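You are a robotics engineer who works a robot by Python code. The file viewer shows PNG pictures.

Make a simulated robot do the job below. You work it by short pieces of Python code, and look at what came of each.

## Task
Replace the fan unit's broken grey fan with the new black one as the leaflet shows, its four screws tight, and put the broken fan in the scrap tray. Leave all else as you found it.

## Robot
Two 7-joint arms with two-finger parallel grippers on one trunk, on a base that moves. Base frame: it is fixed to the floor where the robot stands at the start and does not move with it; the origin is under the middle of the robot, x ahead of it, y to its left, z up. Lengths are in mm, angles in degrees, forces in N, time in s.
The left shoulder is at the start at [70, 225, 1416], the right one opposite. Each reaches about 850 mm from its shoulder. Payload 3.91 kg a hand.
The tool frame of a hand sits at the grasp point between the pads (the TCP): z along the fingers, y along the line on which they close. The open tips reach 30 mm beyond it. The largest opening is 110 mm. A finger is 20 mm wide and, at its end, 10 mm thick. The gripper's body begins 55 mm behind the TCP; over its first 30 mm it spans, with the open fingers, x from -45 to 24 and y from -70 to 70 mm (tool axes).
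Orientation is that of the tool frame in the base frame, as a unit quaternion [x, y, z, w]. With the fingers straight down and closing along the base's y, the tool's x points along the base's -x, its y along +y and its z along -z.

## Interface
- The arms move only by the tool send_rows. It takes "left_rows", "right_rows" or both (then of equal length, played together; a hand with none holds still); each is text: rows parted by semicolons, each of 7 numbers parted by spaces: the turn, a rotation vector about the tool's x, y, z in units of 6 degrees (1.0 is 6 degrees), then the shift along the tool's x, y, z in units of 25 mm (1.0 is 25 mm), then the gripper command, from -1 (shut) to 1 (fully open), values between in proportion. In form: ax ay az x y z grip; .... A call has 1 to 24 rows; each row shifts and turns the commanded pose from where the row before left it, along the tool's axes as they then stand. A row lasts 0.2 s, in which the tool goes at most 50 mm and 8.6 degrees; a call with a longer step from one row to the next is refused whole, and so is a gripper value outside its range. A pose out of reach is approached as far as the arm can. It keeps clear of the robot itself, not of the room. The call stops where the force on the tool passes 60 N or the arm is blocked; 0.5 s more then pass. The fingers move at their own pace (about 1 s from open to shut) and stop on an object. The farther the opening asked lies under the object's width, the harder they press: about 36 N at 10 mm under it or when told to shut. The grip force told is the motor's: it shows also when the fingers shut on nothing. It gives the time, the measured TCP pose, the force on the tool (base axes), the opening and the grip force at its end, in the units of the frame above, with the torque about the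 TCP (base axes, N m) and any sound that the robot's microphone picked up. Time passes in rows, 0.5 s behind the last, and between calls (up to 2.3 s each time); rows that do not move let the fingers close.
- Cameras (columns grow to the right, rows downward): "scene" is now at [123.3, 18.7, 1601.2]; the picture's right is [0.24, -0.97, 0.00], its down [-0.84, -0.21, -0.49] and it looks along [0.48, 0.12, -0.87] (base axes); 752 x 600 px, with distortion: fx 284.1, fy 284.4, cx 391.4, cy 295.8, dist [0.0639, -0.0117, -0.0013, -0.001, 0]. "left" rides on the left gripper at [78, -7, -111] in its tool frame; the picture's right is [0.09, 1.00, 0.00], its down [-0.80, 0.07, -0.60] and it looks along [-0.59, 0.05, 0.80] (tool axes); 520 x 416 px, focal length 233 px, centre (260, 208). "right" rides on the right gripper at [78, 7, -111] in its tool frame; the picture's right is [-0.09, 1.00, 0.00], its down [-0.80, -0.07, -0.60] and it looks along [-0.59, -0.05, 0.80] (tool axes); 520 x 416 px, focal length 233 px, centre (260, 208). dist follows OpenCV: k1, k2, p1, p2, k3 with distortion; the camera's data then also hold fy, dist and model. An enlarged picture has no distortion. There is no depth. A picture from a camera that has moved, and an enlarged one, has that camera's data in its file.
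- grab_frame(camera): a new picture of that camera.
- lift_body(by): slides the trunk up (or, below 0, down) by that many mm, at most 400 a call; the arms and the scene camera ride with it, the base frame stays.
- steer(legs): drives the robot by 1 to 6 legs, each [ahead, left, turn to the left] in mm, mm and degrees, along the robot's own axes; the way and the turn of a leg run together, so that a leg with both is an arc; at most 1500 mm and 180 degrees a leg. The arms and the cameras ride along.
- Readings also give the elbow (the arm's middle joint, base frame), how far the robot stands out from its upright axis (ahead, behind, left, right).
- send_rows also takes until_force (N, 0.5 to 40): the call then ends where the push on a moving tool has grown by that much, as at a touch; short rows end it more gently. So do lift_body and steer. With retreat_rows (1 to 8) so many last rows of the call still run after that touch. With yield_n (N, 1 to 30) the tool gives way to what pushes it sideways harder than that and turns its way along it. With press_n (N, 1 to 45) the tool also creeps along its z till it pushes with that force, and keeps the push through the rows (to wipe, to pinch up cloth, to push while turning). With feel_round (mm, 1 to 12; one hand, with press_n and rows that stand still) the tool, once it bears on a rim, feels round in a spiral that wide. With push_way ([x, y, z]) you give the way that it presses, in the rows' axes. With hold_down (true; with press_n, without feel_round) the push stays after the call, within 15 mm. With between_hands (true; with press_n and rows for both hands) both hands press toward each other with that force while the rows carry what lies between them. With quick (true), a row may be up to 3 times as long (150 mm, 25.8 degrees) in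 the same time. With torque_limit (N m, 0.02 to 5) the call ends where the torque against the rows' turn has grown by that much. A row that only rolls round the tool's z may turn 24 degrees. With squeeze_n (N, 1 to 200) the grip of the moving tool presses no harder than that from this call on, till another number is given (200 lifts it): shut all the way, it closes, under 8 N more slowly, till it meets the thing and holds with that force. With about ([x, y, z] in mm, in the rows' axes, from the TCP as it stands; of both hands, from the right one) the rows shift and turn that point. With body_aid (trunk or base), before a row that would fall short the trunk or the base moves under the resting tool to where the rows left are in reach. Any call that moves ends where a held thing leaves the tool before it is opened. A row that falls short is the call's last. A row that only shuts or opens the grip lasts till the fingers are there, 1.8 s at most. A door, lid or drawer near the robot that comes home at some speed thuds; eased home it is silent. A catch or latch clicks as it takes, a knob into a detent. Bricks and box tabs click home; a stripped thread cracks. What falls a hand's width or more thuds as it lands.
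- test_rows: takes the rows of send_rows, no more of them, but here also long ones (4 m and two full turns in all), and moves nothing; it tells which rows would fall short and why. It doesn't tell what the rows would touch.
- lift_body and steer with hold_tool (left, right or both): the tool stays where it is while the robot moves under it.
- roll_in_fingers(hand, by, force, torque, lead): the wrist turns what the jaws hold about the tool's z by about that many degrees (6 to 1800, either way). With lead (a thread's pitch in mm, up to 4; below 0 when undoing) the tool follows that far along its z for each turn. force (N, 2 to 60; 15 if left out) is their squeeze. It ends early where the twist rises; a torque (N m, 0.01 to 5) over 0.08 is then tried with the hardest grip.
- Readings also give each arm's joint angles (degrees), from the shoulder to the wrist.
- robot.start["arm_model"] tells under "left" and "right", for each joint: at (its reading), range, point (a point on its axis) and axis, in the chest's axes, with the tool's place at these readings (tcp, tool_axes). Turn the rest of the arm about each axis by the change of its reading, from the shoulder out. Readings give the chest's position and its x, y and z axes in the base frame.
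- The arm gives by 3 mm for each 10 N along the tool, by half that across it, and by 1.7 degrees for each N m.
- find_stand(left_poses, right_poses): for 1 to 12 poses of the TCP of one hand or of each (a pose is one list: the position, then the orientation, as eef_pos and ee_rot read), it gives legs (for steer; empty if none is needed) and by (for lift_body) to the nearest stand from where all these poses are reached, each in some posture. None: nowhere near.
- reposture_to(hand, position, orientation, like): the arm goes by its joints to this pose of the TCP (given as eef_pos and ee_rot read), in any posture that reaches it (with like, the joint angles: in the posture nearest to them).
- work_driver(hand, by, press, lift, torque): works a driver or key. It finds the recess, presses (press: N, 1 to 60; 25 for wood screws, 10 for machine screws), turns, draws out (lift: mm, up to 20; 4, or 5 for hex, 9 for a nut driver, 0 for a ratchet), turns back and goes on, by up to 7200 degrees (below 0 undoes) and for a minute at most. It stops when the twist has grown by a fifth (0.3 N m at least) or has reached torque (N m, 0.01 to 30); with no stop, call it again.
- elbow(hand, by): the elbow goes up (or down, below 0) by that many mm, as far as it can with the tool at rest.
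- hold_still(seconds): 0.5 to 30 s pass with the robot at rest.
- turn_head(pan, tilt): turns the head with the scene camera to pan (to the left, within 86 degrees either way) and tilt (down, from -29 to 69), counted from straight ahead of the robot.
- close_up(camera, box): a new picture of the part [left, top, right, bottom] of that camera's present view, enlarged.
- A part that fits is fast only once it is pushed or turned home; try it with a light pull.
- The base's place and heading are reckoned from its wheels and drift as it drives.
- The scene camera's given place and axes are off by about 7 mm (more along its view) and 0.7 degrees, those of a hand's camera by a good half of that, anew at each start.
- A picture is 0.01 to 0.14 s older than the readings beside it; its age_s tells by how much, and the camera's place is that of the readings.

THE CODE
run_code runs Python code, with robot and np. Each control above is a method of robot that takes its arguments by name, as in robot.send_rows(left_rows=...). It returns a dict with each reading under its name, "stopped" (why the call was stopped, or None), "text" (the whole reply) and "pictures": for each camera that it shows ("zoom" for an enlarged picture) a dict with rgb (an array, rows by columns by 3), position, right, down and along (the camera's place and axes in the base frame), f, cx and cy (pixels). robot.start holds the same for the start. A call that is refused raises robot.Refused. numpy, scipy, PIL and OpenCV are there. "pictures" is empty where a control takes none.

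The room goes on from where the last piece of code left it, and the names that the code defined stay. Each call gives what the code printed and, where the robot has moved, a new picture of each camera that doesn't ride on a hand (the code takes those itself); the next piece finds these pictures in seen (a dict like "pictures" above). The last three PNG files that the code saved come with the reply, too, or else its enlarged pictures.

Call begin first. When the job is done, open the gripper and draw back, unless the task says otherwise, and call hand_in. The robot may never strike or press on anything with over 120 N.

Request:
begin()

```text
The code runs in /workdir/runs/start0.
time_s: 0.0
left_eef_pos: [469.6, 359.6, 935.7]
left_ee_rot: [0.0, 1.0, 0.0, -0.001]
left_wrist_force: [0.6, -0.5, 0.4]
left_ft_torque: [0.03, 0.01, 0.01]
left_gripper_width: 110.0
left_finger_force: 0.1
left_joint angles: [7.2, 1.9, 21.1, 86.8, -11.4, -94.2, -9.7]
left_elbow: [124.5, 241.9, 1118.3]
right_eef_pos: [374.6, -17.8, 989.4]
right_ee_rot: [0.0, 1.0, 0.0, -0.001]
right_wrist_force: [0.3, -0.3, 0.0]
right_ft_torque: [0.04, 0.04, -0.02]
right_gripper_width: 109.9
right_finger_force: 0.0
right_joint angles: [-1.2, 1.2, -34.7, 105.5, 1.1, -103.7, 33.7]
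right_elbow: [80.3, -219.8, 1112.1]
trunk travel left (down, up): [-911.0, 29.0]
robot x, y, heading: [0.9, 0.3, -0.0]
stands out: [515.0, 265.0, 428.0, 290.0]
chest position: [3.3, 0.8, 1415.7]
chest axes: [[1.0, 0.0, -0.0029], [0.0, 1.0, -0.001], [0.0029, 0.001, 1.0]]
head pan, tilt: [14.0, 60.3]
at 0 s; pictures: scene
```

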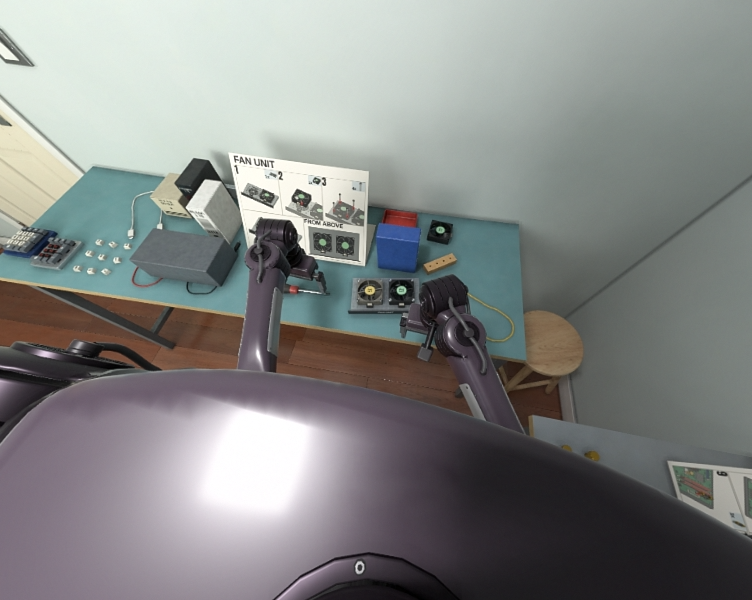

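```python
from PIL import Image
import time
print(robot.start.keys())
def save(p,name):
    Image.fromarray(p['rgb']).save(name)
r=robot.close_up(camera='scene',box=[220,140,380,280]); save(r['pictures']['zoom'],'a.png')
r=robot.close_up(camera='scene',box=[330,195,490,335]); save(r['pictures']['zoom'],'b.png')
print(r['text'])
print({k:v for k,v in r['pictures']['zoom'].items() if k!='rgb'}, r['pictures']['zoom']['rgb'].shape)
print(robot.start['arm_model'])
```

```text
dict_keys(['stopped', 'text', 'time_s', 'left_eef_pos', 'left_ee_rot', 'left_wrist_force', 'left_ft_torque', 'left_gripper_width', 'left_finger_force', 'left_joint angles', 'left_elbow', 'right_eef_pos', 'right_ee_rot', 'right_wrist_force', 'right_ft_torque', 'right_gripper_width', 'right_finger_force', 'right_joint angles', 'right_elbow', 'trunk travel left (down, up)', 'robot x, y, heading', 'stands out', 'chest position', 'chest axes', 'head pan, tilt', 'pictures', 'arm_model'])
4.31 times; it has an f, cx and cy of its own
{'position': array([ 123.3,   18.7, 1601.2]), 'right': array([ 2.418e-01, -9.703e-01,  3.000e-04]), 'down': array([-0.8443, -0.2105, -0.4927]), 'along': array([ 0.4782,  0.1189, -0.8702]), 'f': 1225.0, 'cx': 296.6, 'cy': 430.3, 'age_s': 0.092} (599, 752, 3)
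{'left': {'at': [7.22, 1.86, 21.05, 86.81, -11.42, -94.19, -9.72], 'range': [[-66.0, 170.0], [-23.0, 147.0], [-147.0, 147.0], [2.0, 144.0], [-84.0, 84.0], [-115.0, 115.0], [-172.0, 172.0]], 'point': [[65.9, 153.6, 0.5], [65.9, 223.6, 0.6], [77.5, 226.6, -88.6], [122.9, 240.8, -294.1], [389.4, 343.7, -292.3], [463.1, 356.4, -286.4], [463.4, 356.4, -341.4]], 'axis': [[0.0, -1.0, -0.001], [0.9917, -0.0001, 0.1285], [-0.1284, -0.0335, 0.9912], [0.3601, -0.9328, 0.0152], [-0.0767, -0.0134, 0.997], [0.1689, -0.9856, -0.0003], [-0.0047, -0.0011, 1.0]], 'slides': [False, False, False, False, False, False, False], 'tcp': [464.0, 356.6, -476.4], 'tool_axes': [[-1.0, -0.0001, -0.0047], [-0.0001, 1.0, 0.0011], [0.0047, 0.0011, -1.0]]}, 'right': {'at': [-1.22, 1.22, -34.73, 105.45, 1.08, -103.66, 33.7], 'range': [[-66.0, 170.0], [-23.0, 147.0], [-147.0, 147.0], [2.0, 144.0], [-84.0, 84.0], [-115.0, 115.0], [-172.0, 172.0]], 'point': [[65.9, -156.4, 0.2], [65.9, -226.4, 0.2], [64.3, -228.2, -89.8], [76.8, -221.1, -300.3], [307.9, -60.4, -251.1], [368.4, -20.0, -233.1], [368.7, -20.0, -288.1]], 'axis': [[0.0, -1.0, -0.001], [-0.9998, 0.0, 0.0184], [-0.0184, -0.0203, -0.9996], [0.57, -0.8216, 0.0062], [0.2011, 0.1322, -0.9706], [0.5549, -0.8319, 0.0017], [0.0048, 0.0011, -1.0]], 'slides': [False, False, False, False, False, False, False], 'tcp': [369.3, -19.8, -423.1], 'tool_axes': [[-1.0, 0.0, -0.0048], [0.0, 1.0, 0.0011], [0.0048, 0.0011, -1.0]]}}
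at 0 s; pictures: a.png, b.png
```

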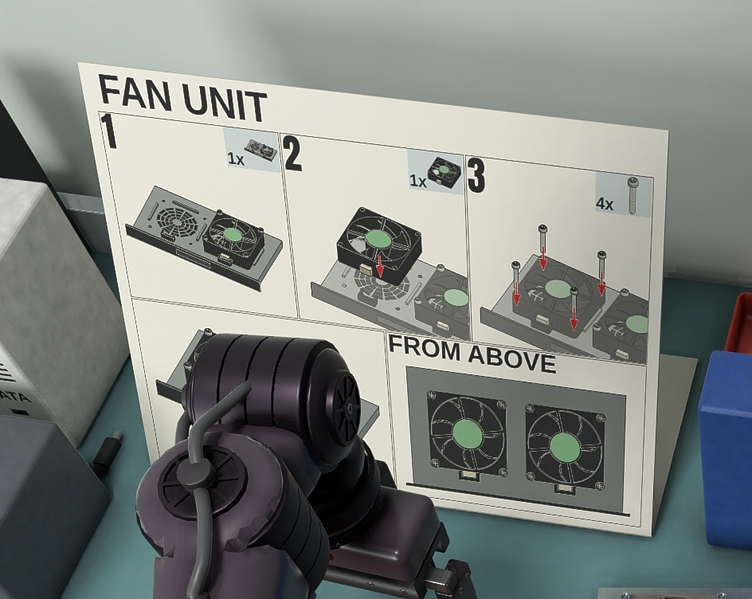

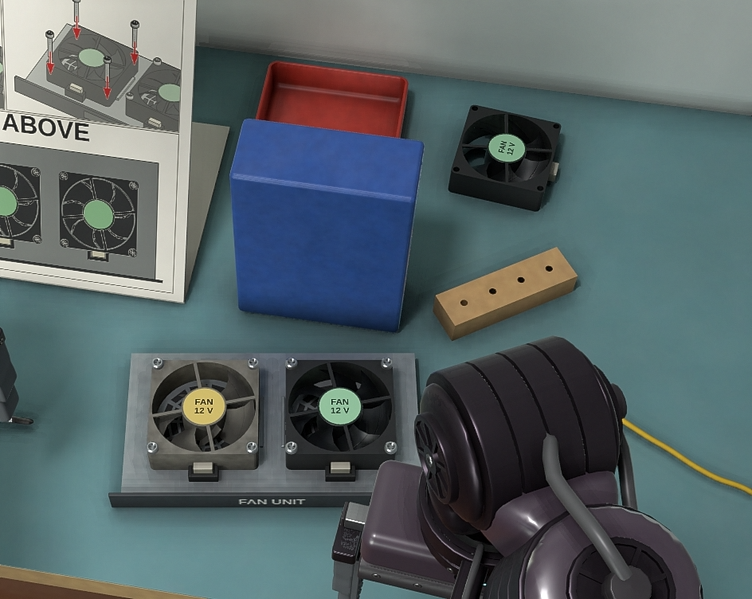

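```python
r=robot.grab_frame(camera='left'); save(r['pictures']['left'],'l.png')
print(r['text'])
r=robot.grab_frame(camera='right'); save(r['pictures']['right'],'r.png')
print(r['text'])
```

```text
taken
taken
at 0 s; pictures: l.png, r.png
```

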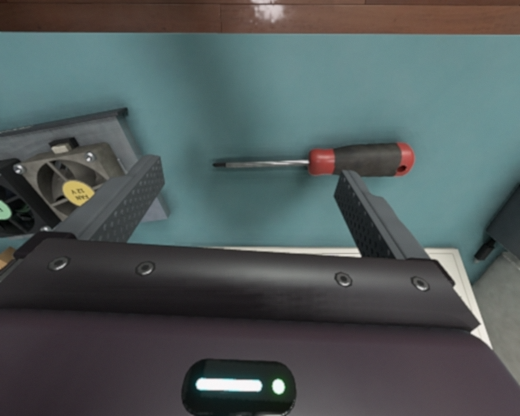

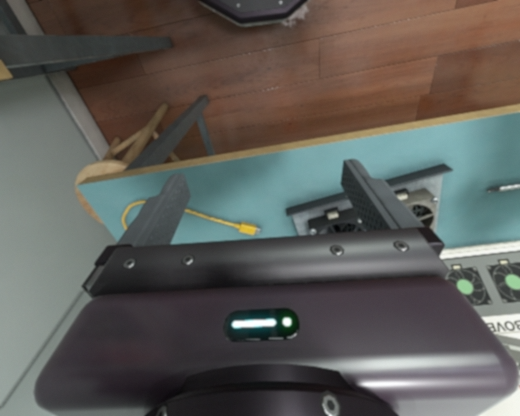

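```python
import cv2
from scipy.spatial.transform import Rotation as R
from PIL import ImageDraw
np.set_printoptions(precision=2,suppress=True,linewidth=150)
def ray(p,u,v):
    if 'dist' in p and p['dist'] is not None and np.any(p['dist']):
        K=np.array([[p['f'],0,p['cx']],[0,p.get('fy',p['f']),p['cy']],[0,0,1.]])
        xy=cv2.undistortPoints(np.array([[[u,v]]],float),K,np.array(p['dist'],float))[0,0]
    else:
        xy=[(u-p['cx'])/p['f'],(v-p['cy'])/p.get('fy',p['f'])]
    d=np.array(p['right'])*xy[0]+np.array(p['down'])*xy[1]+np.array(p['along'])
    return np.array(p['position'],float),d/np.linalg.norm(d)
def onz(p,u,v,z):
    o,d=ray(p,u,v); return o+d*(z-o[2])/d[2]
def tri(*obs):
    A=np.zeros((3,3));b=np.zeros(3);rs=[]
    for p,u,v in obs:
        o,d=ray(p,u,v);M=np.eye(3)-np.outer(d,d);A+=M;b+=M@o;rs.append((o,M))
    X=np.linalg.solve(A,b)
    return X,np.array([np.linalg.norm(M@(X-o)) for o,M in rs])
def proj(p,X):
    d=np.array(X,float)-p['position']
    x,y,z=d@p['right'],d@p['down'],d@p['along']
    if 'dist' in p and p['dist'] is not None and np.any(p['dist']):
        K=np.array([[p['f'],0,p['cx']],[0,p.get('fy',p['f']),p['cy']],[0,0,1.]])
        return cv2.projectPoints(np.array([[x,y,z]]),np.zeros(3),np.zeros(3),K,np.array(p['dist'],float))[0][0,0]
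    return np.array([p['cx']+p['f']*x/z,p['cy']+p.get('fy',p['f'])*y/z])
def grab(c,name=None):
    p=robot.grab_frame(camera=c)['pictures'][c]
    if name: save(p,name)
    return p
def zoom(c,box,name=None):
    p=robot.close_up(camera=c,box=[int(round(b)) for b in box])['pictures']['zoom']
    if name: save(p,name)
    return p
S0=robot.start['pictures']['scene']
print({k:v for k,v in S0.items() if k!='rgb'})
L0=grab('left');R0=grab('right')
print({k:v for k,v in L0.items() if k!='rgb'})
Za=zoom('scene',[270,255,350,320],'a.png')
Zb=zoom('left',[190,100,430,230],'b.png')
Zc=zoom('scene',[370,190,470,280],'c.png')
print(Zb['rgb'].shape,Zb['f'])
```

```text
{'position': array([ 123.3,   18.7, 1601.2]), 'right': array([ 0.24, -0.97,  0.  ]), 'down': array([-0.84, -0.21, -0.49]), 'along': array([ 0.48,  0.12, -0.87]), 'f': 284.1, 'cx': 391.4, 'cy': 295.8, 'fy': 284.4, 'dist': array([ 0.06, -0.01, -0.  , -0.  ,  0.  ]), 'model': 'radial', 'age_s': 0.092}
{'position': array([ 393. ,  350.7, 1046.4]), 'right': array([-0.09,  1.  , -0.  ]), 'down': array([0.8 , 0.07, 0.59]), 'along': array([ 0.59,  0.05, -0.8 ]), 'f': 233.4, 'cx': 260.0, 'cy': 208.0, 'age_s': 0.089}
(416, 520, 3) 505.6
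at 0 s; pictures: a.png, b.png, c.png
```

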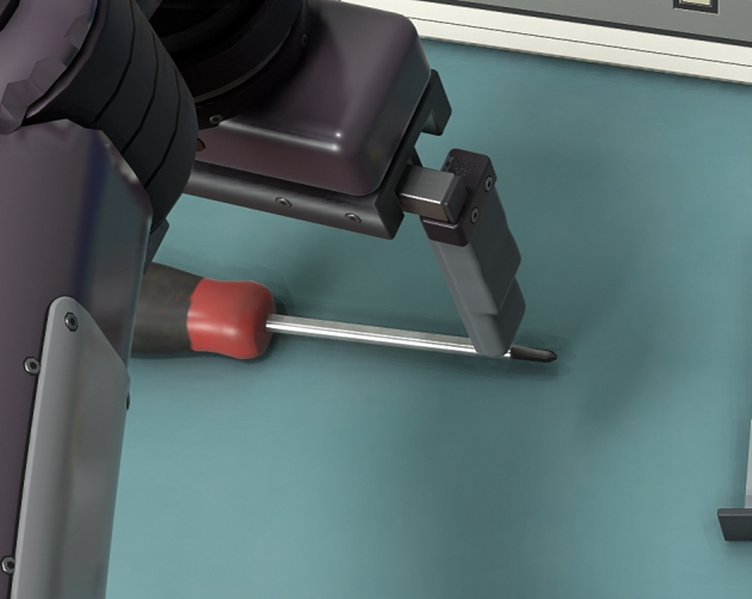

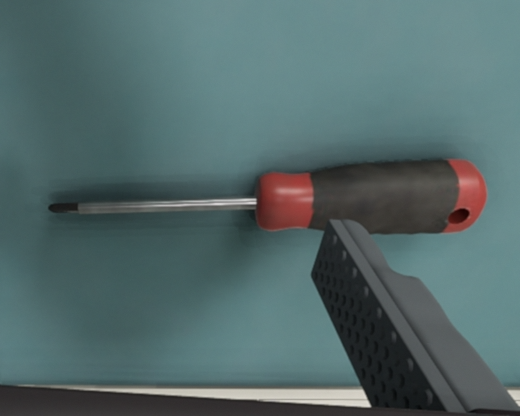

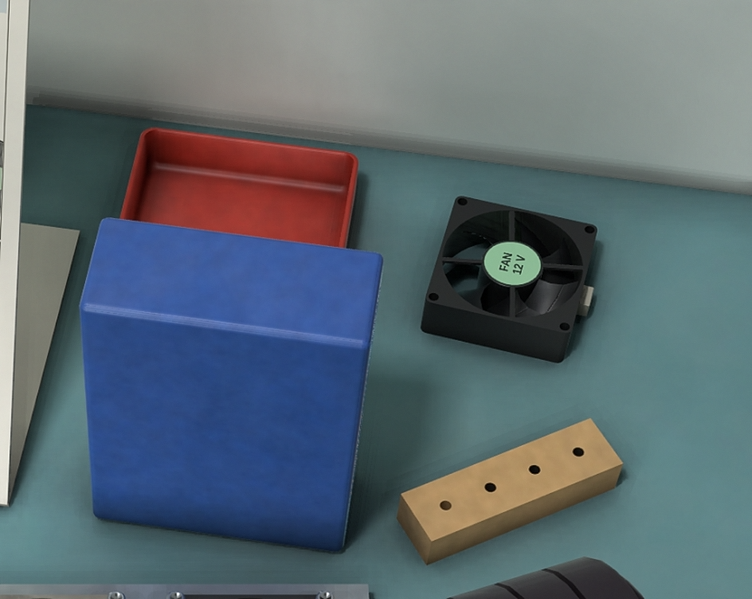

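```python
print('tip',tri((Za,557,356),(Zb,48,208)))
print('shaft root',tri((Za,268,323),(Zb,257,203)))
Zd=zoom('scene',[340,262,430,322],'a.png')
Ze=zoom('left',[0,95,180,240],'b.png')
Zf=zoom('right',[275,150,465,260],'c.png')
```

```text
tip (array([505.67, 311.27, 829.09]), array([2.59, 2.59]))
shaft root (array([488.52, 405.49, 841.35]), array([2.3, 2.3]))
at 0 s; pictures: a.png, b.png, c.png
```

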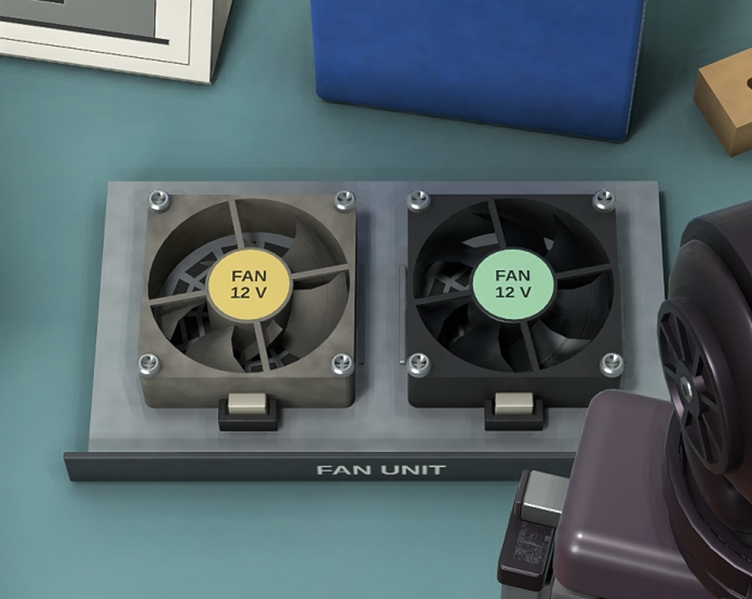

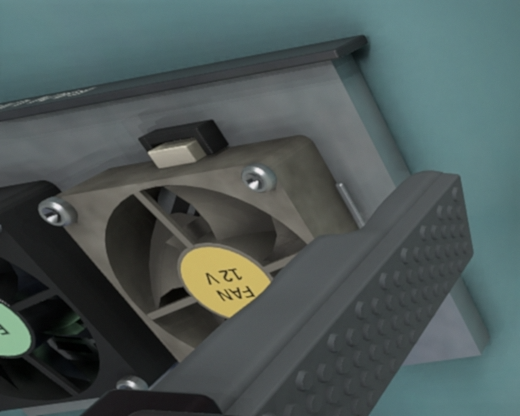

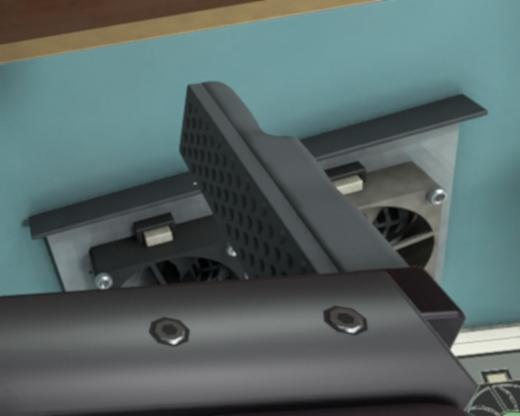

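```python
print('FL',tri((Zd,149,362),(Ze,259,179),(Zf,438,196)), tri((Ze,259,179),(Zf,438,196)))
print('FR',tri((Zd,342,362),(Ze,56,212)))
print('lipL',tri((Zd,64,453),(Ze,363,36),(Zf,466,95)))
print('2FR',tri((Zd,612,362),(Zf,104,281)))
for n,(u,v) in dict(FL=(149,362),FR=(342,362),BL=(159,200),BR=(345,200),c=(249,284)).items(): print(n,onz(Zd,u,v,865))
for n,(u,v) in dict(f1=(461,202),f2=(590,230),f3=(565,326),f4=(433,297),c=(512,264)).items(): print(n,onz(Zc,u,v,850))
for n,(u,v) in dict(h1=(445,505),h2=(490,487),h3=(534,469),h4=(578,452)).items(): print(n,onz(Zc,u,v,850))
for n,(u,v) in dict(b1=(95,518),b2=(345,552)).items(): print(n,onz(Zc,u,v,825))
for n,(u,v) in dict(t1=(143,129),t2=(358,154)).items(): print(n,onz(Zc,u,v,850))
for z in (950,975,1000): print([onz(Zc,u,v,z) for u,v in ((82,305),(366,345),(101,219),(383,252))])
for u,v in ((526,360),(519,225),(0,279),(300,326)): print(onz(S0,u,v,825))
```

```text
FL (array([495.37, 209.02, 849.11]), array([7.71, 3.21, 6.05])) (array([494.48, 204.22, 846.41]), array([1.56, 1.56]))
FR (array([508.37, 146.6 , 860.12]), array([2.11, 2.11]))
lipL (array([462.67, 234.01, 814.18]), array([13.06,  5.7 ,  8.89]))
2FR (array([557.7 ,  53.53, 819.55]), array([2.45, 2.45]))
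FL [491.7  212.17 865.  ]
FR [508.19 146.05 865.  ]
BL [557.47 228.82 865.  ]
BR [573.99 162.57 865.  ]
c [531.01 186.8  865.  ]
f1 [868.66  53.08 850.  ]
f2 [865.46 -16.02 850.  ]
f3 [797.49 -12.85 850.  ]
f4 [800.24  55.66 850.  ]
c [832.2   19.92 850.  ]
h1 [673.19  26.67 850.  ]
h2 [688.9   7.5 850. ]
h3 [704.66 -11.43 850.  ]
h4 [720.01 -30.66 850.  ]
b1 [641.99 193.05 825.  ]
b2 [652.04  69.34 825.  ]
t1 [879.72 230.03 850.  ]
t2 [889.71 112.95 850.  ]
[array([667.88, 200.9 , 950.  ]), array([675.97,  74.25, 950.  ]), array([719.31, 206.16, 950.  ]), array([730.83,  77.4 , 950.  ])]
[array([646.98, 193.9 , 975.  ]), array([654.75,  72.12, 975.  ]), array([696.43, 198.96, 975.  ]), array([707.5 ,  75.15, 975.  ])]
[array([ 626.07,  186.91, 1000.  ]), array([ 633.54,   69.98, 1000.  ]), array([ 673.54,  191.76, 1000.  ]), array([ 684.18,   72.9 , 1000.  ])]
[ 442.59 -283.34  825.  ]
[ 943.55 -249.57  825.  ]
[ 319.67 1278.74  825.  ]
[385.79 360.75 825.  ]
at 0 s; pictures: none, as the robot has not moved
```

```python
ST={}
GR={'left':1.0,'right':1.0}
def upd(r):
    for k,v in r.items():
        if k not in('pictures',): ST[k]=v
    return r
upd(robot.start)
def pose(h): return np.array(ST[h+'_eef_pos'],float),R.from_quat(ST[h+'_ee_rot'])
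RD=R.from_quat([0,1,0,0])
def down(yaw=0): return R.from_euler('z',yaw,degrees=True)*RD
def g_of(w): return float(np.clip(w/55-1,-1,1))
def mkrows(p0,r0,p1,r1,g,step=30,astep=6,n=None,ease=True):
    dp=np.array(p1,float)-p0; rv=(r0.inv()*r1).as_rotvec()
    if n is None:
        n=max(1,int(np.ceil(max(np.linalg.norm(dp)/step,np.degrees(np.linalg.norm(rv))/astep))))
    rows=[];rc=r0
    for i in range(n):
        sh=rc.inv().apply(dp/n)
        rows.append(list(np.degrees(rv/n)/6)+list(sh/25)+[g])
        rc=rc*R.from_rotvec(rv/n)
    return rows
def txt(rows): return ';'.join(' '.join('%.5f'%x for x in r) for r in rows)
def rep(h,r=None):
    p,q=pose(h)
    print(h,'p',p,'z',q.apply([0,0,1]).round(3),'y',q.apply([0,1,0]).round(3),'F',ST[h+'_wrist_force'],'T',ST[h+'_ft_torque'],'w',ST[h+'_gripper_width'],'gf',ST[h+'_finger_force'],'J',ST[h+'_joint angles'], ('STOP '+str(r['stopped'])) if r is not None and r['stopped'] else '')
    if r is not None:
        for k in r:
            if 'sound' in k or 'heard' in k: print('   ',k,r[k])
def move(h,p1=None,r1=None,g=None,step=30,astep=6,quiet=False,n=None,**kw):
    p0,r0=pose(h)
    if p1 is None:p1=p0
    if r1 is None:r1=r0
    if g is not None: GR[h]=g
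    rows=mkrows(p0,r0,p1,r1,GR[h],step,astep,n)
    r=None
    for i in range(0,len(rows),24):
        r=upd(robot.send_rows(**{h+'_rows':txt(rows[i:i+24])},**kw))
        if r['stopped']: break
    if not quiet or r['stopped']: rep(h,r)
    return r
def test(h,p1,r1):
    p0,r0=pose(h)
    rows=mkrows(p0,r0,p1,r1,GR[h],n=8)
    return robot.test_rows(**{h+'_rows':txt(rows)})['text']
def grip(h,g,n=1,**kw):
    GR[h]=g
    r=upd(robot.send_rows(**{h+'_rows':txt([[0]*6+[g]]*n)},**kw)); rep(h,r); return r
print('leaflet BR',onz(Zc,8,505,820),'back',onz(Zc,80,230,820))
print(test('left',[500,200,1020],down(0)))
print(test('right',[400,-150,1020],down(0)))
r=move('right',[380,-150,1030],down(0))
r=move('left',[470,360,1020],down(0))
r=move('left',[510,200,1020],down(0))
print(r['text'])
A1=grab('left','a.png')
```

```text
leaflet BR [642.44 238.33 820.  ] back [827.74 252.58 820.  ]
left hand would fall short: row 4, 5, 6, 7, 8 (row 4: the arm would meet the robot's body; short by 12.0 mm and 0.0 degrees; another posture of the arm reaches the last pose; with body_aid the robot looks for a place from which the rows are in reach)
right hand would fall short: row 6, 7, 8 (row 6: the arm would meet the robot's body; short by 8.0 mm and 0.0 degrees; another posture of the arm reaches the last pose; with body_aid the robot looks for a place from which the rows are in reach)
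right p [ 376.8 -107.3 1017.5] z [-0. -0. -1.] y [-0.  1. -0.] F [0.6, 0.6, 0.0] T [-0.02, 0.0, -0.03] w 109.9 gf 0.1 J [-9.4, -7.4, -10.2, 115.4, -27.8, -109.4, 35.4] 
left p [ 468.   358.  1002.6] z [-0.  0. -1.] y [0. 1. 0.] F [0.4, 1.4, 0.5] T [0.01, 0.01, -0.01] w 110.0 gf 0.1 J [9.4, 13.5, 1.3, 92.4, 47.6, -107.9, -49.7] 
left p [ 469.9  356.7 1003.4] z [-0.  0. -1.] y [0. 1. 0.] F [0.2, -0.1, 0.1] T [-0.01, 0.01, 0.0] w 110.0 gf 0.1 J [9.5, 13.4, 0.9, 92.4, 47.6, -107.9, -49.4] 
time_s: 5.5
left_eef_pos: [469.9, 356.7, 1003.4]
left_ee_rot: [0.0, 1.0, 0.0, -0.002]
left_wrist_force: [0.2, -0.1, 0.1]
left_ft_torque: [-0.01, 0.01, 0.0]
left_gripper_width: 110.0
left_finger_force: 0.1
left_joint angles: [9.5, 13.4, 0.9, 92.4, 47.6, -107.9, -49.4]
left_elbow: [137.1, 296.0, 1130.5]
left hand out of reach, approached as far as the arm can: row 1 (row 1: the arm would meet the robot's body; short by 25.0 mm and 0.0 degrees)
right_eef_pos: [377.6, -107.7, 1018.4]
right_ee_rot: [0.0, 1.0, -0.001, -0.001]
right_wrist_force: [0.8, -0.1, -1.0]
right_ft_torque: [-0.01, 0.0, 0.02]
right_gripper_width: 109.9
right_finger_force: 0.1
right_joint angles: [-9.6, -7.5, -10.1, 115.5, -28.1, -109.4, 35.5]
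right_elbow: [39.3, -182.5, 1116.4]
left joints allow a turn about the tool's z of: [200.0, 0.0]
trunk travel left (down, up): [-911.0, 29.0]
robot x, y, heading: [0.9, 0.3, -0.0]
stands out: [523.0, 265.0, 426.0, 285.0]
chest position: [3.3, 0.8, 1415.6]
chest axes: [[1.0, 0.0, -0.0029], [0.0, 1.0, -0.001], [0.0029, 0.001, 1.0]]
head pan, tilt: [14.0, 60.3]
at 6 s; pictures: scene, a.png
```

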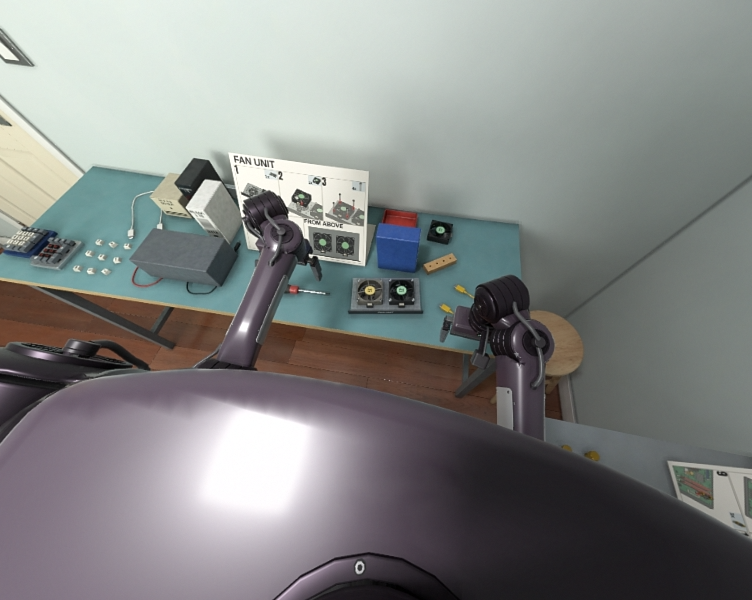

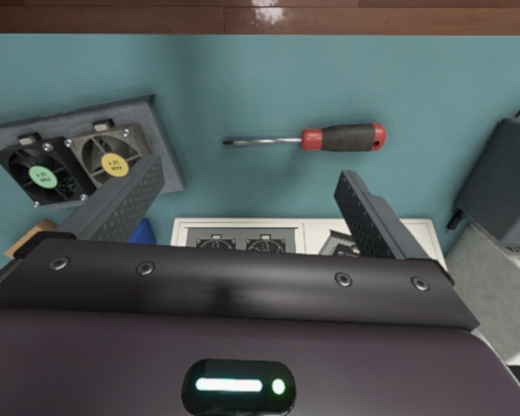

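```python
from scipy.optimize import least_squares
AM=robot.start['arm_model']
def chest():
    return np.array(ST['chest position'],float),np.array(ST['chest axes'],float).T
def fk(h,q,ch=None):
    m=AM[h]; Rm=np.eye(3); t=np.zeros(3); pts=[]
    for i in range(7):
        a=np.array(m['axis'][i]);a=a/np.linalg.norm(a);p=np.array(m['point'][i])
        pts.append(Rm@p+t)
        Ri=R.from_rotvec(a*np.radians(q[i]-m['at'][i])).as_matrix()
        t=t+Rm@(p-Ri@p); Rm=Rm@Ri
    P=Rm@np.array(m['tcp'])+t; A=Rm@np.array(m['tool_axes']).T
    cp,cR=chest() if ch is None else ch
    return cR@P+cp,R.from_matrix(cR@A),np.array([cR@x+cp for x in pts])
for h in('left','right'):
    P,Q,pts=fk(h,ST[h+'_joint angles']);print(P,pose(h)[0],np.degrees((Q.inv()*pose(h)[1]).magnitude()));print(pts)
def ik(h,P,Q,q0=None,ch=None,wc=3.0):
    rg=np.array(AM[h]['range']);mid=rg.mean(1);half=(rg[:,1]-rg[:,0])/2
    if q0 is None:q0=np.array(ST[h+'_joint angles'])
    def f(q):
        p,r,_=fk(h,q,ch)
        return np.r_[p-P,(Q.inv()*r).as_rotvec()*300,wc*((q-mid)/half)**3]
    s=least_squares(f,np.clip(q0,rg[:,0]+1,rg[:,1]-1),bounds=(rg[:,0],rg[:,1]))
    return s.x,np.linalg.norm(s.fun[:6])
for dx in (0,100,200):
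  ch=(chest()[0]+[dx,0,28],chest()[1])
  for P in ([530,190,1040],[530,190,880],[690,0,900],[832,20,860],[840,170,900],[480,450,840]):
    for h in('left','right'):
        q,e=ik(h,np.array(P),down(0),ch=ch); print(dx,P,h,q.round(0),round(e,1),fk(h,q,ch)[2][3].round(0))
```

```text
[ 466.5   354.52 1004.8 ] [ 469.9  356.7 1003.4] 0.31169755767900925
[[  69.2   154.4  1415.76]
 [  69.2   224.4  1415.79]
 [  83.69  245.25 1329.44]
 [ 137.05  294.23 1131.33]
 [ 419.8   300.47 1171.68]
 [ 466.23  354.67 1194.8 ]
 [ 466.37  354.59 1139.8 ]]
[ 373.01 -109.33 1019.2 ] [ 377.6 -107.7 1018.4] 0.15575836231410317
[[  69.2  -155.6  1415.77]
 [  69.21 -225.6  1415.83]
 [  54.38 -213.82 1327.82]
 [  39.07 -182.93 1119.66]
 [ 315.48 -150.34 1184.36]
 [ 372.99 -109.21 1209.2 ]
 [ 373.04 -109.3  1154.2 ]]
0 [530, 190, 1040] left [  18.    2.  -12.   86.   23. -104.  -12.] 0.0 [ 183.  231. 1165.]
0 [530, 190, 1040] right [ 50. -23. -36.  34. -57. -73.  97.] 43.2 [ 287.  -98. 1281.]
0 [530, 190, 880] left [ 27.  10. -17.  50. -48. -68.  57.] 0.0 [ 222.  272. 1189.]
0 [530, 190, 880] right [ 39. -23. -42.  25. -22. -60.  66.] 68.8 [ 253.  -96. 1244.]
0 [690, 0, 900] left [ 55. -17. -11.   7.  -0. -57.  20.] 77.3 [ 316.  135. 1297.]
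0 [690, 0, 900] right [ 55. -17. -11.   7.  -0. -57.  20.] 77.6 [ 316. -136. 1297.]
0 [832, 20, 860] left [ 57. -13.  -8.   7.  -0. -49.  15.] 196.9 [ 324.  156. 1300.]
0 [832, 20, 860] right [ 57. -15. -10.   7.  -0. -49.  18.] 206.2 [ 321. -144. 1302.]
0 [840, 170, 900] left [ 60.  -3.  -2.   7.  -0. -53.   4.] 166.6 [ 338.  205. 1310.]
0 [840, 170, 900] right [ 59. -23. -15.   8.  -2. -50.  29.] 243.2 [ 313. -104. 1317.]
0 [480, 450, 840] left [ 22.  23.  11.  38. -36. -61.  13.] 0.0 [ 192.  345. 1197.]
0 [480, 450, 840] right [ 33. -23. -68.  39. -24. -47.  94.] 242.1 [ 220.  -91. 1221.]
100 [530, 190, 1040] left [   0.    7.  -14.  108.   22. -108.   -7.] 0.0 [ 190.  255. 1145.]
100 [530, 190, 1040] right [ 23. -23. -45.  66.   0. -97.  49.] 14.8 [ 286.  -95. 1199.]
100 [530, 190, 880] left [  4.   9.  -7.  79. -47. -77.  53.] 0.0 [ 208.  269. 1149.]
100 [530, 190, 880] right [ 31. -23. -49.  33. -25. -66.  76.] 24.7 [ 321.  -94. 1220.]
100 [690, 0, 900] left [ 51. -19. -14.   8.  -0. -61.  24.] 6.4 [ 402.  124. 1282.]
100 [690, 0, 900] right [ 51. -19. -15.   8.  -0. -61.  24.] 6.7 [ 402. -125. 1282.]
100 [832, 20, 860] left [ 54. -14. -10.   7.  -0. -52.  17.] 121.3 [ 415.  148. 1289.]
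100 [832, 20, 860] right [ 54. -17. -12.   7.  -0. -52.  20.] 131.5 [ 412. -136. 1291.]
100 [840, 170, 900] left [ 57.  -4.  -3.   7.  -0. -57.   5.] 87.4 [ 432.  203. 1299.]
100 [840, 170, 900] right [ 54. -23. -22.  11.  -9. -54.  39.] 173.0 [ 402. -101. 1299.]
100 [480, 450, 840] left [  0.  20.  23.  64. -46. -65.  19.] 0.0 [ 188.  333. 1164.]
100 [480, 450, 840] right [ 25. -23. -72.  44. -21. -52.  95.] 212.6 [ 289.  -91. 1203.]
200 [530, 190, 1040] left [ -17.   14.  -18.  125.   29. -106.   -6.] 0.0 [ 200.  293. 1159.]
200 [530, 190, 1040] right [  14.  -19.  -59.   79.   14. -102.   48.] 0.1 [ 346. -113. 1176.]
200 [530, 190, 880] left [-15.  12.  -7.  97. -47. -76.  56.] 0.0 [ 214.  287. 1155.]
200 [530, 190, 880] right [ 20. -20. -58.  47. -24. -73.  83.] 0.1 [ 375. -107. 1188.]
200 [690, 0, 900] left [ 30.  -3. -34.  50. -49. -71.  79.] 0.0 [ 433.  197. 1193.]
200 [690, 0, 900] right [ 30.  -3. -34.  50. -49. -71.  79.] 0.0 [ 433. -197. 1194.]
200 [832, 20, 860] left [ 50. -16. -13.   7.  -0. -55.  20.] 49.3 [ 503.  139. 1275.]
200 [832, 20, 860] right [ 50. -19. -15.   7.  -0. -55.  24.] 60.7 [ 499. -125. 1278.]
200 [840, 170, 900] left [ 54.  -4.  -3.   8.  -0. -61.   6.] 11.1 [ 523.  200. 1284.]
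200 [840, 170, 900] right [ 49. -23. -30.  17. -16. -58.  51.] 109.6 [ 485.  -99. 1277.]
200 [480, 450, 840] left [-17.  15.  32.  79. -51. -63.  19.] 0.0 [ 203.  310. 1163.]
200 [480, 450, 840] right [ 17. -23. -77.  49. -15. -56.  94.] 191.0 [ 351.  -90. 1188.]
at 6 s; pictures: none, as the robot has not moved
```

```python
for z in (50,150,300): print(z,onz(R0,255,25,z))
print('edge',onz(R0,260,147,820),onz(R0,500,108,820),onz(L0,260,32,820))
r=upd(robot.elbow(hand='right',by=80));rep('right',r);print(ST['right_elbow'])
r=upd(robot.elbow(hand='left',by=80));rep('left',r);print(ST['left_elbow'])
Q=R.from_euler('y',35,degrees=True)*down(0)
print(Q.apply([0,0,1]))
print(test('right',[380,-110,1000],Q))
print(robot.find_stand(left_poses=[[530,190,1040,0,1,0,0],[480,450,840,0,1,0,0],[840,170,900,0,1,0,0]],right_poses=[[530,190,880,0,1,0,0],[690,0,880,0,1,0,0],[832,20,850,0,1,0,0]])['text'])
```

```text
50 [264.83 -28.22  50.  ]
150 [267.91 -26.56 150.  ]
300 [272.53 -24.06 300.  ]
edge [409.05 -21.39 820.  ] [387.1  254.03 820.  ] [390.65 350.46 820.  ]
right p [ 377.5 -107.6 1018.5] z [-0. -0. -1.] y [-0.  1. -0.] F [0.0, 0.5, 0.4] T [-0.02, 0.01, -0.01] w 109.9 gf 0.1 J [-9.6, -7.5, -10.1, 115.5, -28.1, -109.4, 35.5] 
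[39.3, -182.5, 1116.4]
left p [ 470.5  357.  1002.1] z [-0.  0. -1.] y [0. 1. 0.] F [0.1, 0.4, -0.2] T [-0.03, 0.01, 0.0] w 110.0 gf 0.0 J [11.0, 16.7, -3.8, 90.4, 59.1, -110.1, -56.7] 
[145.6, 308.5, 1136.7]
[-0.57  0.   -0.82]
right hand would fall short: row 1, 2, 3, 4, 5, 6, 7, 8 (row 1: the arm would meet the robot's body; short by 2.0 mm and 4.0 degrees; another posture of the arm reaches the last pose; with body_aid the robot looks for a place from which the rows are in reach)
legs: [[300.0, 0.0, 0.0], [0.0, 0.0, 15.0]]
by: -400.0
at 7 s; pictures: scene
```

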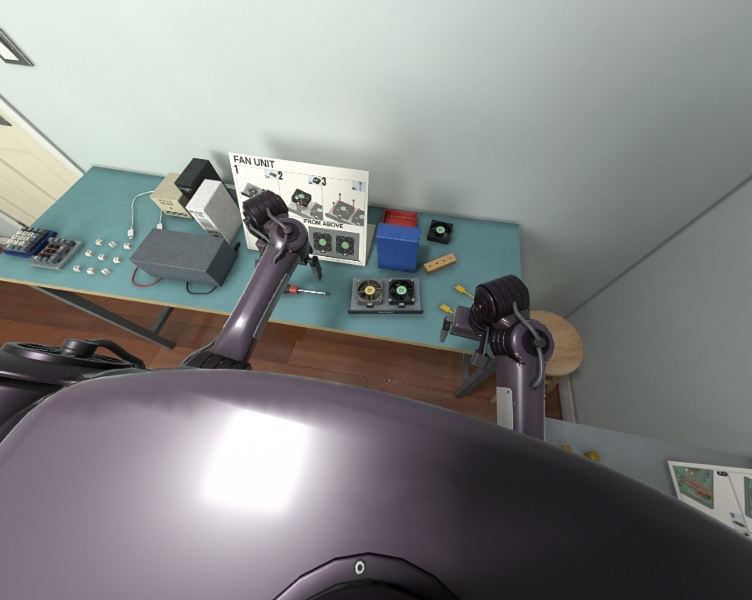

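```python
r=move('left',[480,350,950],down(0))
views={}
def snap(h,tag,X=None,half=45,name=None):
    p=grab(h); p['tcp']=pose(h); views[tag]=p
    if X is not None:
        u,v=proj(p,X); hw=half;hh=half*0.8
        u=np.clip(u,hw,520-hw);v=np.clip(v,hh,416-hh)
        z=zoom(h,[u-hw,v-hh,u+hw,v+hh],name); z['tcp']=pose(h); views[tag+'z']=z
    elif name: save(p,name)
    return p
print(test('left',[520,190,950],down(0)))
r=move('left',[520,190,950],down(0))
print([l for l in r['text'].split('\n') if 'reach' in l or 'short' in l])
snap('left','u1',[530,185,848],half=75,name='b.png'); save(views['u1'],'a.png')
```

```text
left p [476.4 348.3 948.7] z [ 0. -0. -1.] y [ 0.  1. -0.] F [0.1, 0.0, -0.1] T [0.04, 0.0, 0.04] w 110.0 gf 0.0 J [12.1, 7.1, 2.5, 81.9, 57.9, -97.7, -61.7] 
every row is in reach
left p [520.4 189.9 948.9] z [ 0.  0. -1.] y [0. 1. 0.] F [-0.8, 0.2, 0.1] T [0.01, 0.0, 0.01] w 110.0 gf 0.0 J [20.5, -1.3, -16.4, 72.4, 63.2, -95.0, -47.2] 
[]
at 10 s; pictures: scene, b.png, a.png
```

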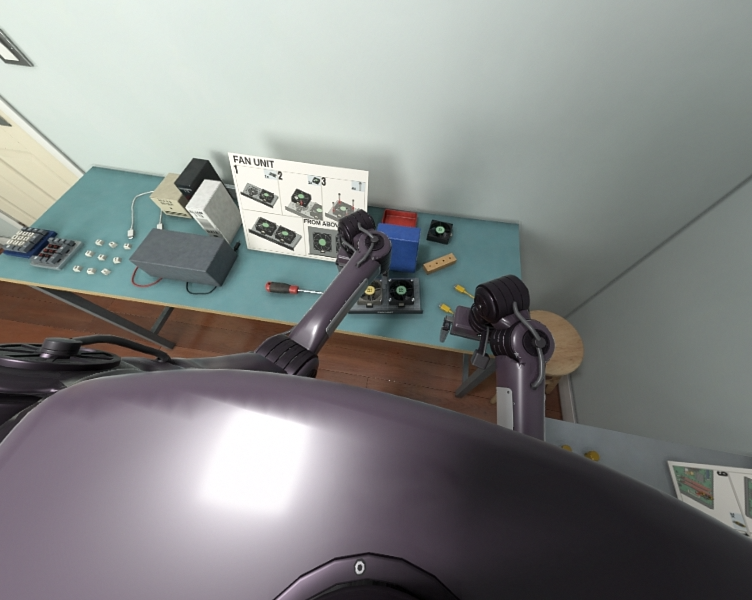

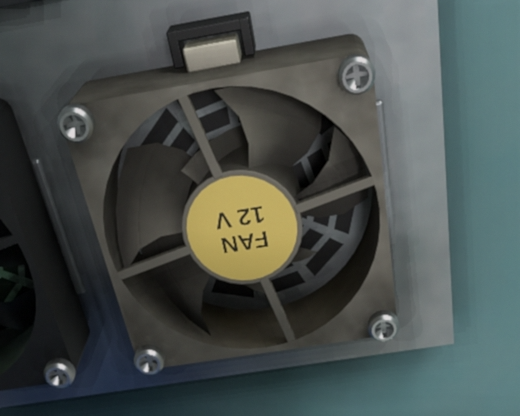

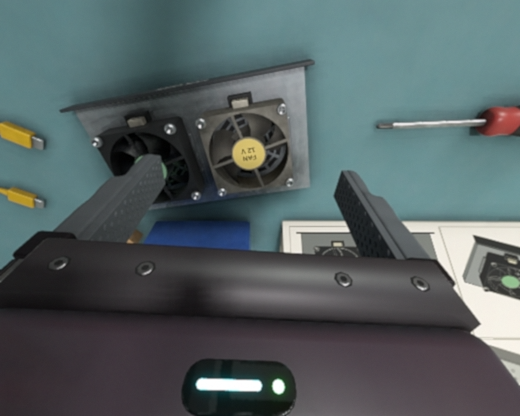

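```python
zoom('scene',[232,205,342,275],'leaf.png')
def labelview(h,tag,X,half=30):
    p=grab(h); u,v=proj(p,X); hw=half;hh=half*0.8
    u=np.clip(u,hw,520-hw);v=np.clip(v,hh,416-hh)
    z=zoom(h,[u-hw,v-hh,u+hw,v+hh]); z['tcp']=pose(h); views[tag]=z; return z
YC=onz(views['u1z'],243,226,848);print(YC)
calL=[]
calL.append(labelview('left','c0',YC,45))
for i,(P,yaw,tx,ty) in enumerate([([520,190,915],45,0,0),([520,190,915],100,0,0),([520,200,940],150,0,0),([500,200,940],90,0,-20),([520,230,960],20,-15,0),([500,150,930],-30,15,-10),([480,190,915],0,0,-25),([540,190,910],0,0,0)]):
    Q=R.from_euler('xy',[tx,ty],degrees=True)*down(yaw)
    r=move('left',P,Q,astep=8)
    calL.append(labelview('left','c%d'%(i+1),YC,45))
def mont(ps,name,cols=3,sc=0.6):
    ims=[cv2.resize(p['rgb'] if isinstance(p,dict) else p,None,fx=sc,fy=sc,interpolation=cv2.INTER_AREA) for p in ps]
    H=max(i.shape[0] for i in ims);W=max(i.shape[1] for i in ims)
    rows=(len(ims)+cols-1)//cols
    M=np.zeros((rows*H,cols*W,3),np.uint8)
    for k,i in enumerate(ims): M[k//cols*H:k//cols*H+i.shape[0],k%cols*W:k%cols*W+i.shape[1]]=i
    Image.fromarray(M).save(name)
mont(calL,'m.png')
```

```text
[535.23 180.69 848.  ]
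left p [520.  190.2 915.4] z [-0. -0. -1.] y [-0.71  0.71 -0.  ] F [-0.6, 0.5, 0.8] T [-0.01, 0.0, 0.03] w 110.0 gf 0.0 J [20.7, -8.0, -7.6, 66.3, 64.2, -84.8, -9.2] 
left p [518.9 190.6 914.5] z [-0.    0.01 -1.  ] y [-0.98 -0.18  0.  ] F [-0.7, -1.4, -0.4] T [-0.03, 0.02, 0.0] w 110.0 gf 0.1 J [21.2, -8.6, -7.0, 65.3, 66.1, -83.5, 43.9] 
left p [521.8 198.2 939. ] z [-0.  0. -1.] y [-0.5  -0.87  0.  ] F [0.5, -0.6, -0.4] T [-0.03, 0.0, -0.01] w 110.0 gf 0.1 J [22.4, -4.1, -12.8, 67.7, 72.3, -91.1, 91.2] 
left p [498.1 201.2 942.1] z [ 0.35 -0.   -0.94] y [-0.94  0.   -0.35] F [0.8, 0.1, 0.3] T [-0.01, -0.03, 0.03] w 110.0 gf 0.0 J [-2.3, -8.9, -2.8, 96.5, 30.5, -71.5, 59.8] 
left p [522.2 230.6 960.3] z [-0.   -0.26 -0.96] y [-0.34  0.91 -0.25] F [0.1, 0.3, -0.6] T [0.01, 0.01, 0.03] w 110.0 gf 0.0 J [25.4, -11.0, 37.8, 71.7, -66.3, -101.4, 55.9] 
left p [499.9 149.9 928.4] z [ 0.16  0.27 -0.95] y [0.45 0.84 0.31] F [-0.5, 0.3, -0.5] T [-0.02, 0.03, 0.0] w 110.0 gf 0.0 J [21.7, 12.7, -28.8, 77.2, -62.6, -86.7, 58.6] 
left p [478.9 190.  913.9] z [ 0.42 -0.01 -0.91] y [ 0.    1.   -0.01] F [-0.3, 0.3, -0.6] T [0.04, 0.02, -0.03] w 110.0 gf 0.1 J [6.7, 35.2, -33.9, 97.1, -30.6, -56.7, 71.5] 
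left p [540.2 191.2 910.3] z [-0. -0. -1.] y [ 0.  1. -0.] F [-0.1, 0.7, -0.3] T [-0.01, -0.03, -0.05] w 110.0 gf 0.0 J [29.9, 10.3, -11.9, 56.5, -69.5, -74.2, 74.0]
at 26 s; pictures: scene, leaf.png, m.png
```

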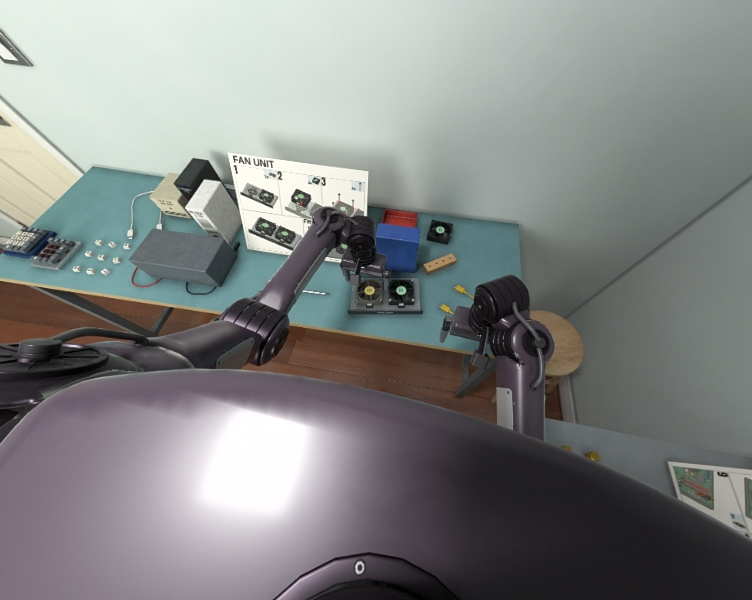

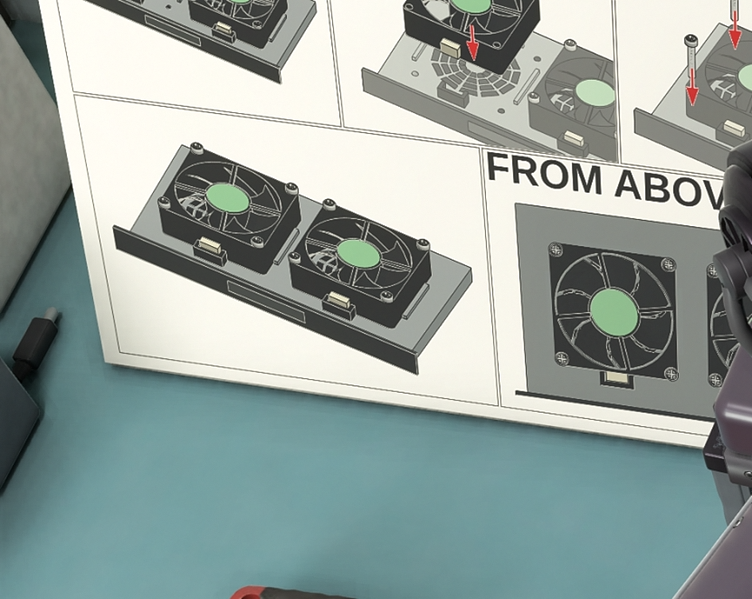

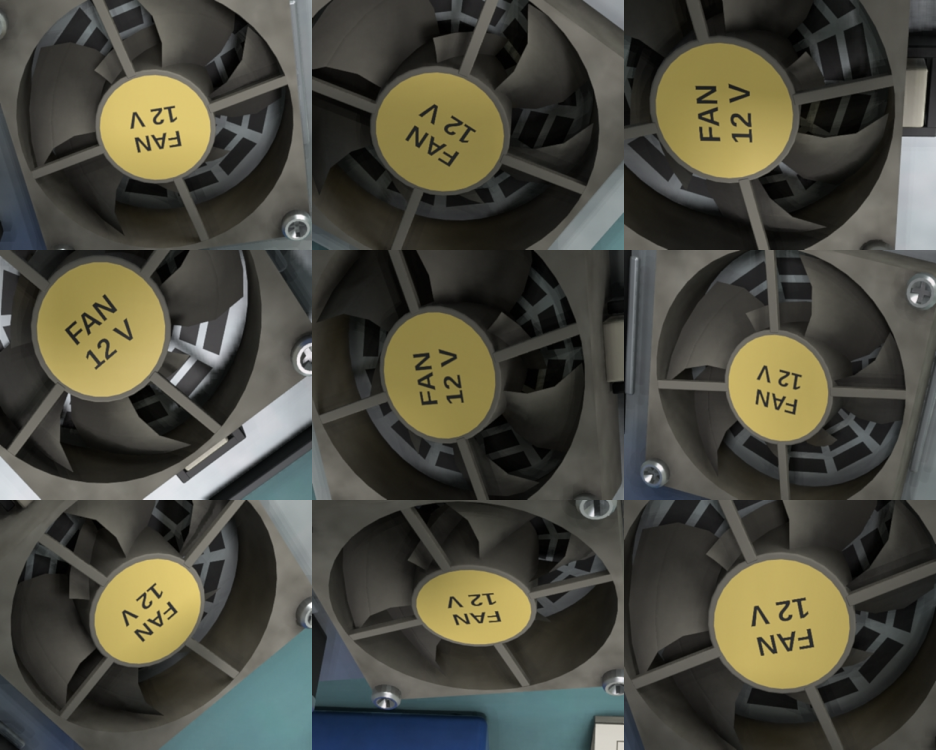

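```python
def disc(p,col='y'):
    im=p['rgb'].astype(np.float32)
    im=cv2.GaussianBlur(im,(0,0),1.0)
    if col=='y': s=(im[...,0]+im[...,1])/2-im[...,2]
    else: s=im[...,1]-(im[...,0]*0.7+im[...,2]*0.3)
    th=0.5*np.percentile(s,98.5)
    m=(s>th).astype(np.uint8)
    cs,_=cv2.findContours(m,cv2.RETR_EXTERNAL,cv2.CHAIN_APPROX_NONE)
    best=None
    for c in cs:
        if len(c)<60: continue
        e=cv2.fitEllipse(c); ar=np.pi*e[1][0]*e[1][1]/4
        if abs(cv2.contourArea(c)/ar-1)<0.03 and (best is None or ar>best[0]): best=(ar,c)
    c=best[1][:,0,:].astype(float)+0.5
    return c[np.linspace(0,len(c)-1,40).astype(int)]
CAL={'left':np.zeros(6),'right':np.zeros(6)}
def corr(p,h,c=None):
    c=CAL[h] if c is None else c
    P,Q=p['tcp']; dR=Q*R.from_rotvec(np.radians(c[3:]))*Q.inv()
    o=dict(p); o['position']=p['position']+Q.apply(c[:3])
    for k in('right','down','along'): o[k]=dR.apply(p[k])
    return o
def onz_many(p,uv,z):
    uv=np.atleast_2d(uv)
    d=np.outer((uv[:,0]-p['cx'])/p['f'],p['right'])+np.outer((uv[:,1]-p['cy'])/p['f'],p['down'])+p['along']
    return p['position']+d*((z-p['position'][2])/d[:,2])[:,None]
conts=[disc(p) for p in calL]
def res(x):
    out=[]
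    for p,c in zip(calL,conts):
        W=onz_many(corr(p,'left',x[:6]),c,x[8])
        out.append(np.hypot(W[:,0]-x[6],W[:,1]-x[7])-x[9])
    return np.r_[np.concatenate(out),x[:3]/4*0.5,x[3:6]/0.4*0.5]
s=least_squares(res,np.r_[np.zeros(6),535,181,848,14]);print(s.x,np.sqrt(np.mean(s.fun**2)))
CAL['left']=s.x[:6].copy();YC=s.x[6:9].copy()
def circ(W):
    A=np.c_[2*W[:,0],2*W[:,1],np.ones(len(W))];b=W[:,0]**2+W[:,1]**2
    a=np.linalg.lstsq(A,b,rcond=None)[0];return a[:2],np.sqrt(a[2]+a[0]**2+a[1]**2)
for p,c in zip(calL,conts):
    cc,rr=circ(onz_many(corr(p,'left'),c,YC[2]));print(cc-YC[:2],round(rr,2), p['tcp'][1].inv().apply(p['position']-p['tcp'][0]))
```

```text
[ -9.17   2.47  10.38  -0.6    1.06  -1.18 541.47 186.96 836.85  15.06] 0.4953267161728152
[-0.18  0.07] 15.08 [  76.1   -6.8 -109.3]
[ 0.31 -0.32] 15.01 [  77.65   -8.43 -110.79]
[-0.35 -0.37] 14.95 [  79.14   -7.77 -110.08]
[ 0.78 -0.06] 15.11 [  79.58   -8.23 -110.46]
[-0.63  0.82] 15.07 [  76.64   -6.27 -110.25]
[-0.1  -0.44] 15.06 [  77.66   -7.17 -110.23]
[-0.39 -0.44] 15.11 [  78.37   -6.2  -110.61]
[0.47 1.07] 14.97 [  77.61   -5.95 -110.68]
[ 0.03 -0.2 ] 15.08 [  77.47   -7.03 -110.49]
at 26 s; pictures: none, as the robot has not moved
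```

```python
for i in range(4):
    r=upd(robot.hold_still(seconds=0.5)); g=robot.grab_frame(camera='left'); p=g['pictures']['left']
    P,Q=pose('left'); print(ST['time_s'],P,ST['left_ee_rot'],Q.inv().apply(p['position']-P),Q.inv().apply(p['along']).round(4).tolist(),p['age_s'])
print(g.keys())
```

```text
26.6 [542.3 191.1 911. ] [0.002, 1.0, -0.001, 0.001] [  78.35   -7.03 -110.04] [-0.5918, 0.054, 0.8043] 0.086
27.1 [542.  191.2 911.2] [0.002, 1.0, 0.0, 0.002] [  78.33   -6.81 -110.11] [-0.5909, 0.0525, 0.8051] 0.098
27.6 [542.1 191.3 911.3] [0.002, 1.0, 0.0, 0.002] [  78.33   -6.81 -110.11] [-0.591, 0.0526, 0.805] 0.077
28.1 [542.1 191.3 911.3] [0.002, 1.0, 0.0, 0.002] [  78.33   -6.81 -110.11] [-0.591, 0.0526, 0.805] 0.09
dict_keys(['stopped', 'text', 'taken', 'pictures'])
at 28 s; pictures: scene
```

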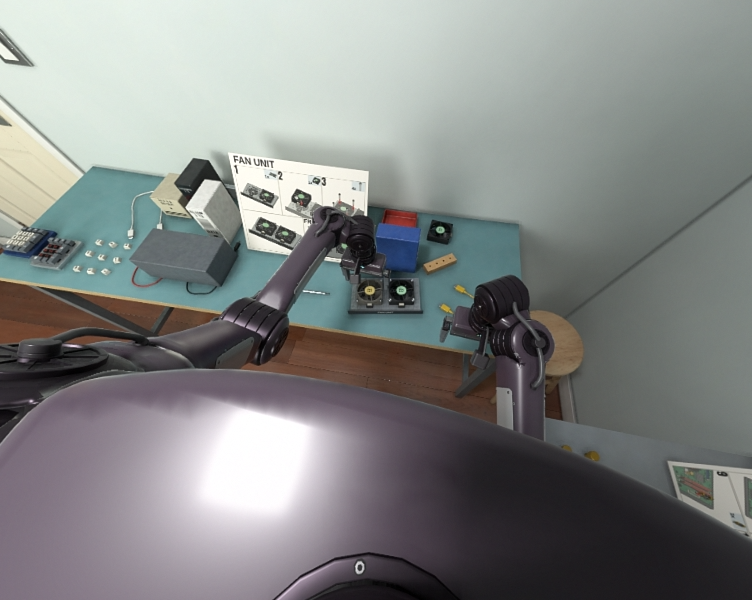

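```python
def settle(t=1.0): return upd(robot.hold_still(seconds=t))
r=move('right',[420,-150,950],down(0))
print(test('right',[440,-150,940],down(90)))
r=move('right',[440,-150,940],down(90),astep=8)
Q=R.from_euler('y',15,degrees=True)*down(165)
print(test('right',[440,-150,940],Q))
r=move('right',[440,-150,940],Q,astep=8)
settle()
B1=snap('right','b1',name='a.png')
```

```text
right p [ 418.8 -149.8  950.3] z [ 0.  0. -1.] y [0. 1. 0.] F [1.0, -0.9, -0.9] T [0.0, 0.01, 0.01] w 109.9 gf 0.1 J [-4.4, -3.4, -3.8, 101.4, -28.0, -97.8, 31.3] 
right hand would fall short: row 2, 3, 4, 5, 6, 7, 8 (row 2: the arm would meet the robot's body; short by 2.0 mm and 6.0 degrees; another posture of the arm reaches the last pose; with body_aid the robot looks for a place from which the rows are in reach)
right p [ 422.2 -149.3  950.2] z [ 0.  0. -1.] y [-0.19  0.98 -0.  ] F [0.5, -0.6, 0.4] T [-0.01, -0.02, 0.0] w 109.9 gf 0.1 J [-3.6, -4.1, -2.7, 100.4, -32.4, -97.9, 23.5] 
right hand would fall short: row 1, 2, 3, 4, 5, 6, 7, 8 (row 1: the arm would meet the robot's body; short by 3.0 mm and 19.0 degrees; another posture of the arm reaches the last pose; with body_aid the robot looks for a place from which the rows are in reach)
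right p [ 422.1 -149.4  950.1] z [ 0.  0. -1.] y [-0.19  0.98 -0.  ] F [0.1, -0.2, -1.2] T [0.0, -0.01, 0.0] w 109.9 gf 0.1 J [-3.6, -4.1, -2.7, 100.4, -32.4, -97.9, 23.5]
at 31 s; pictures: scene, a.png
```

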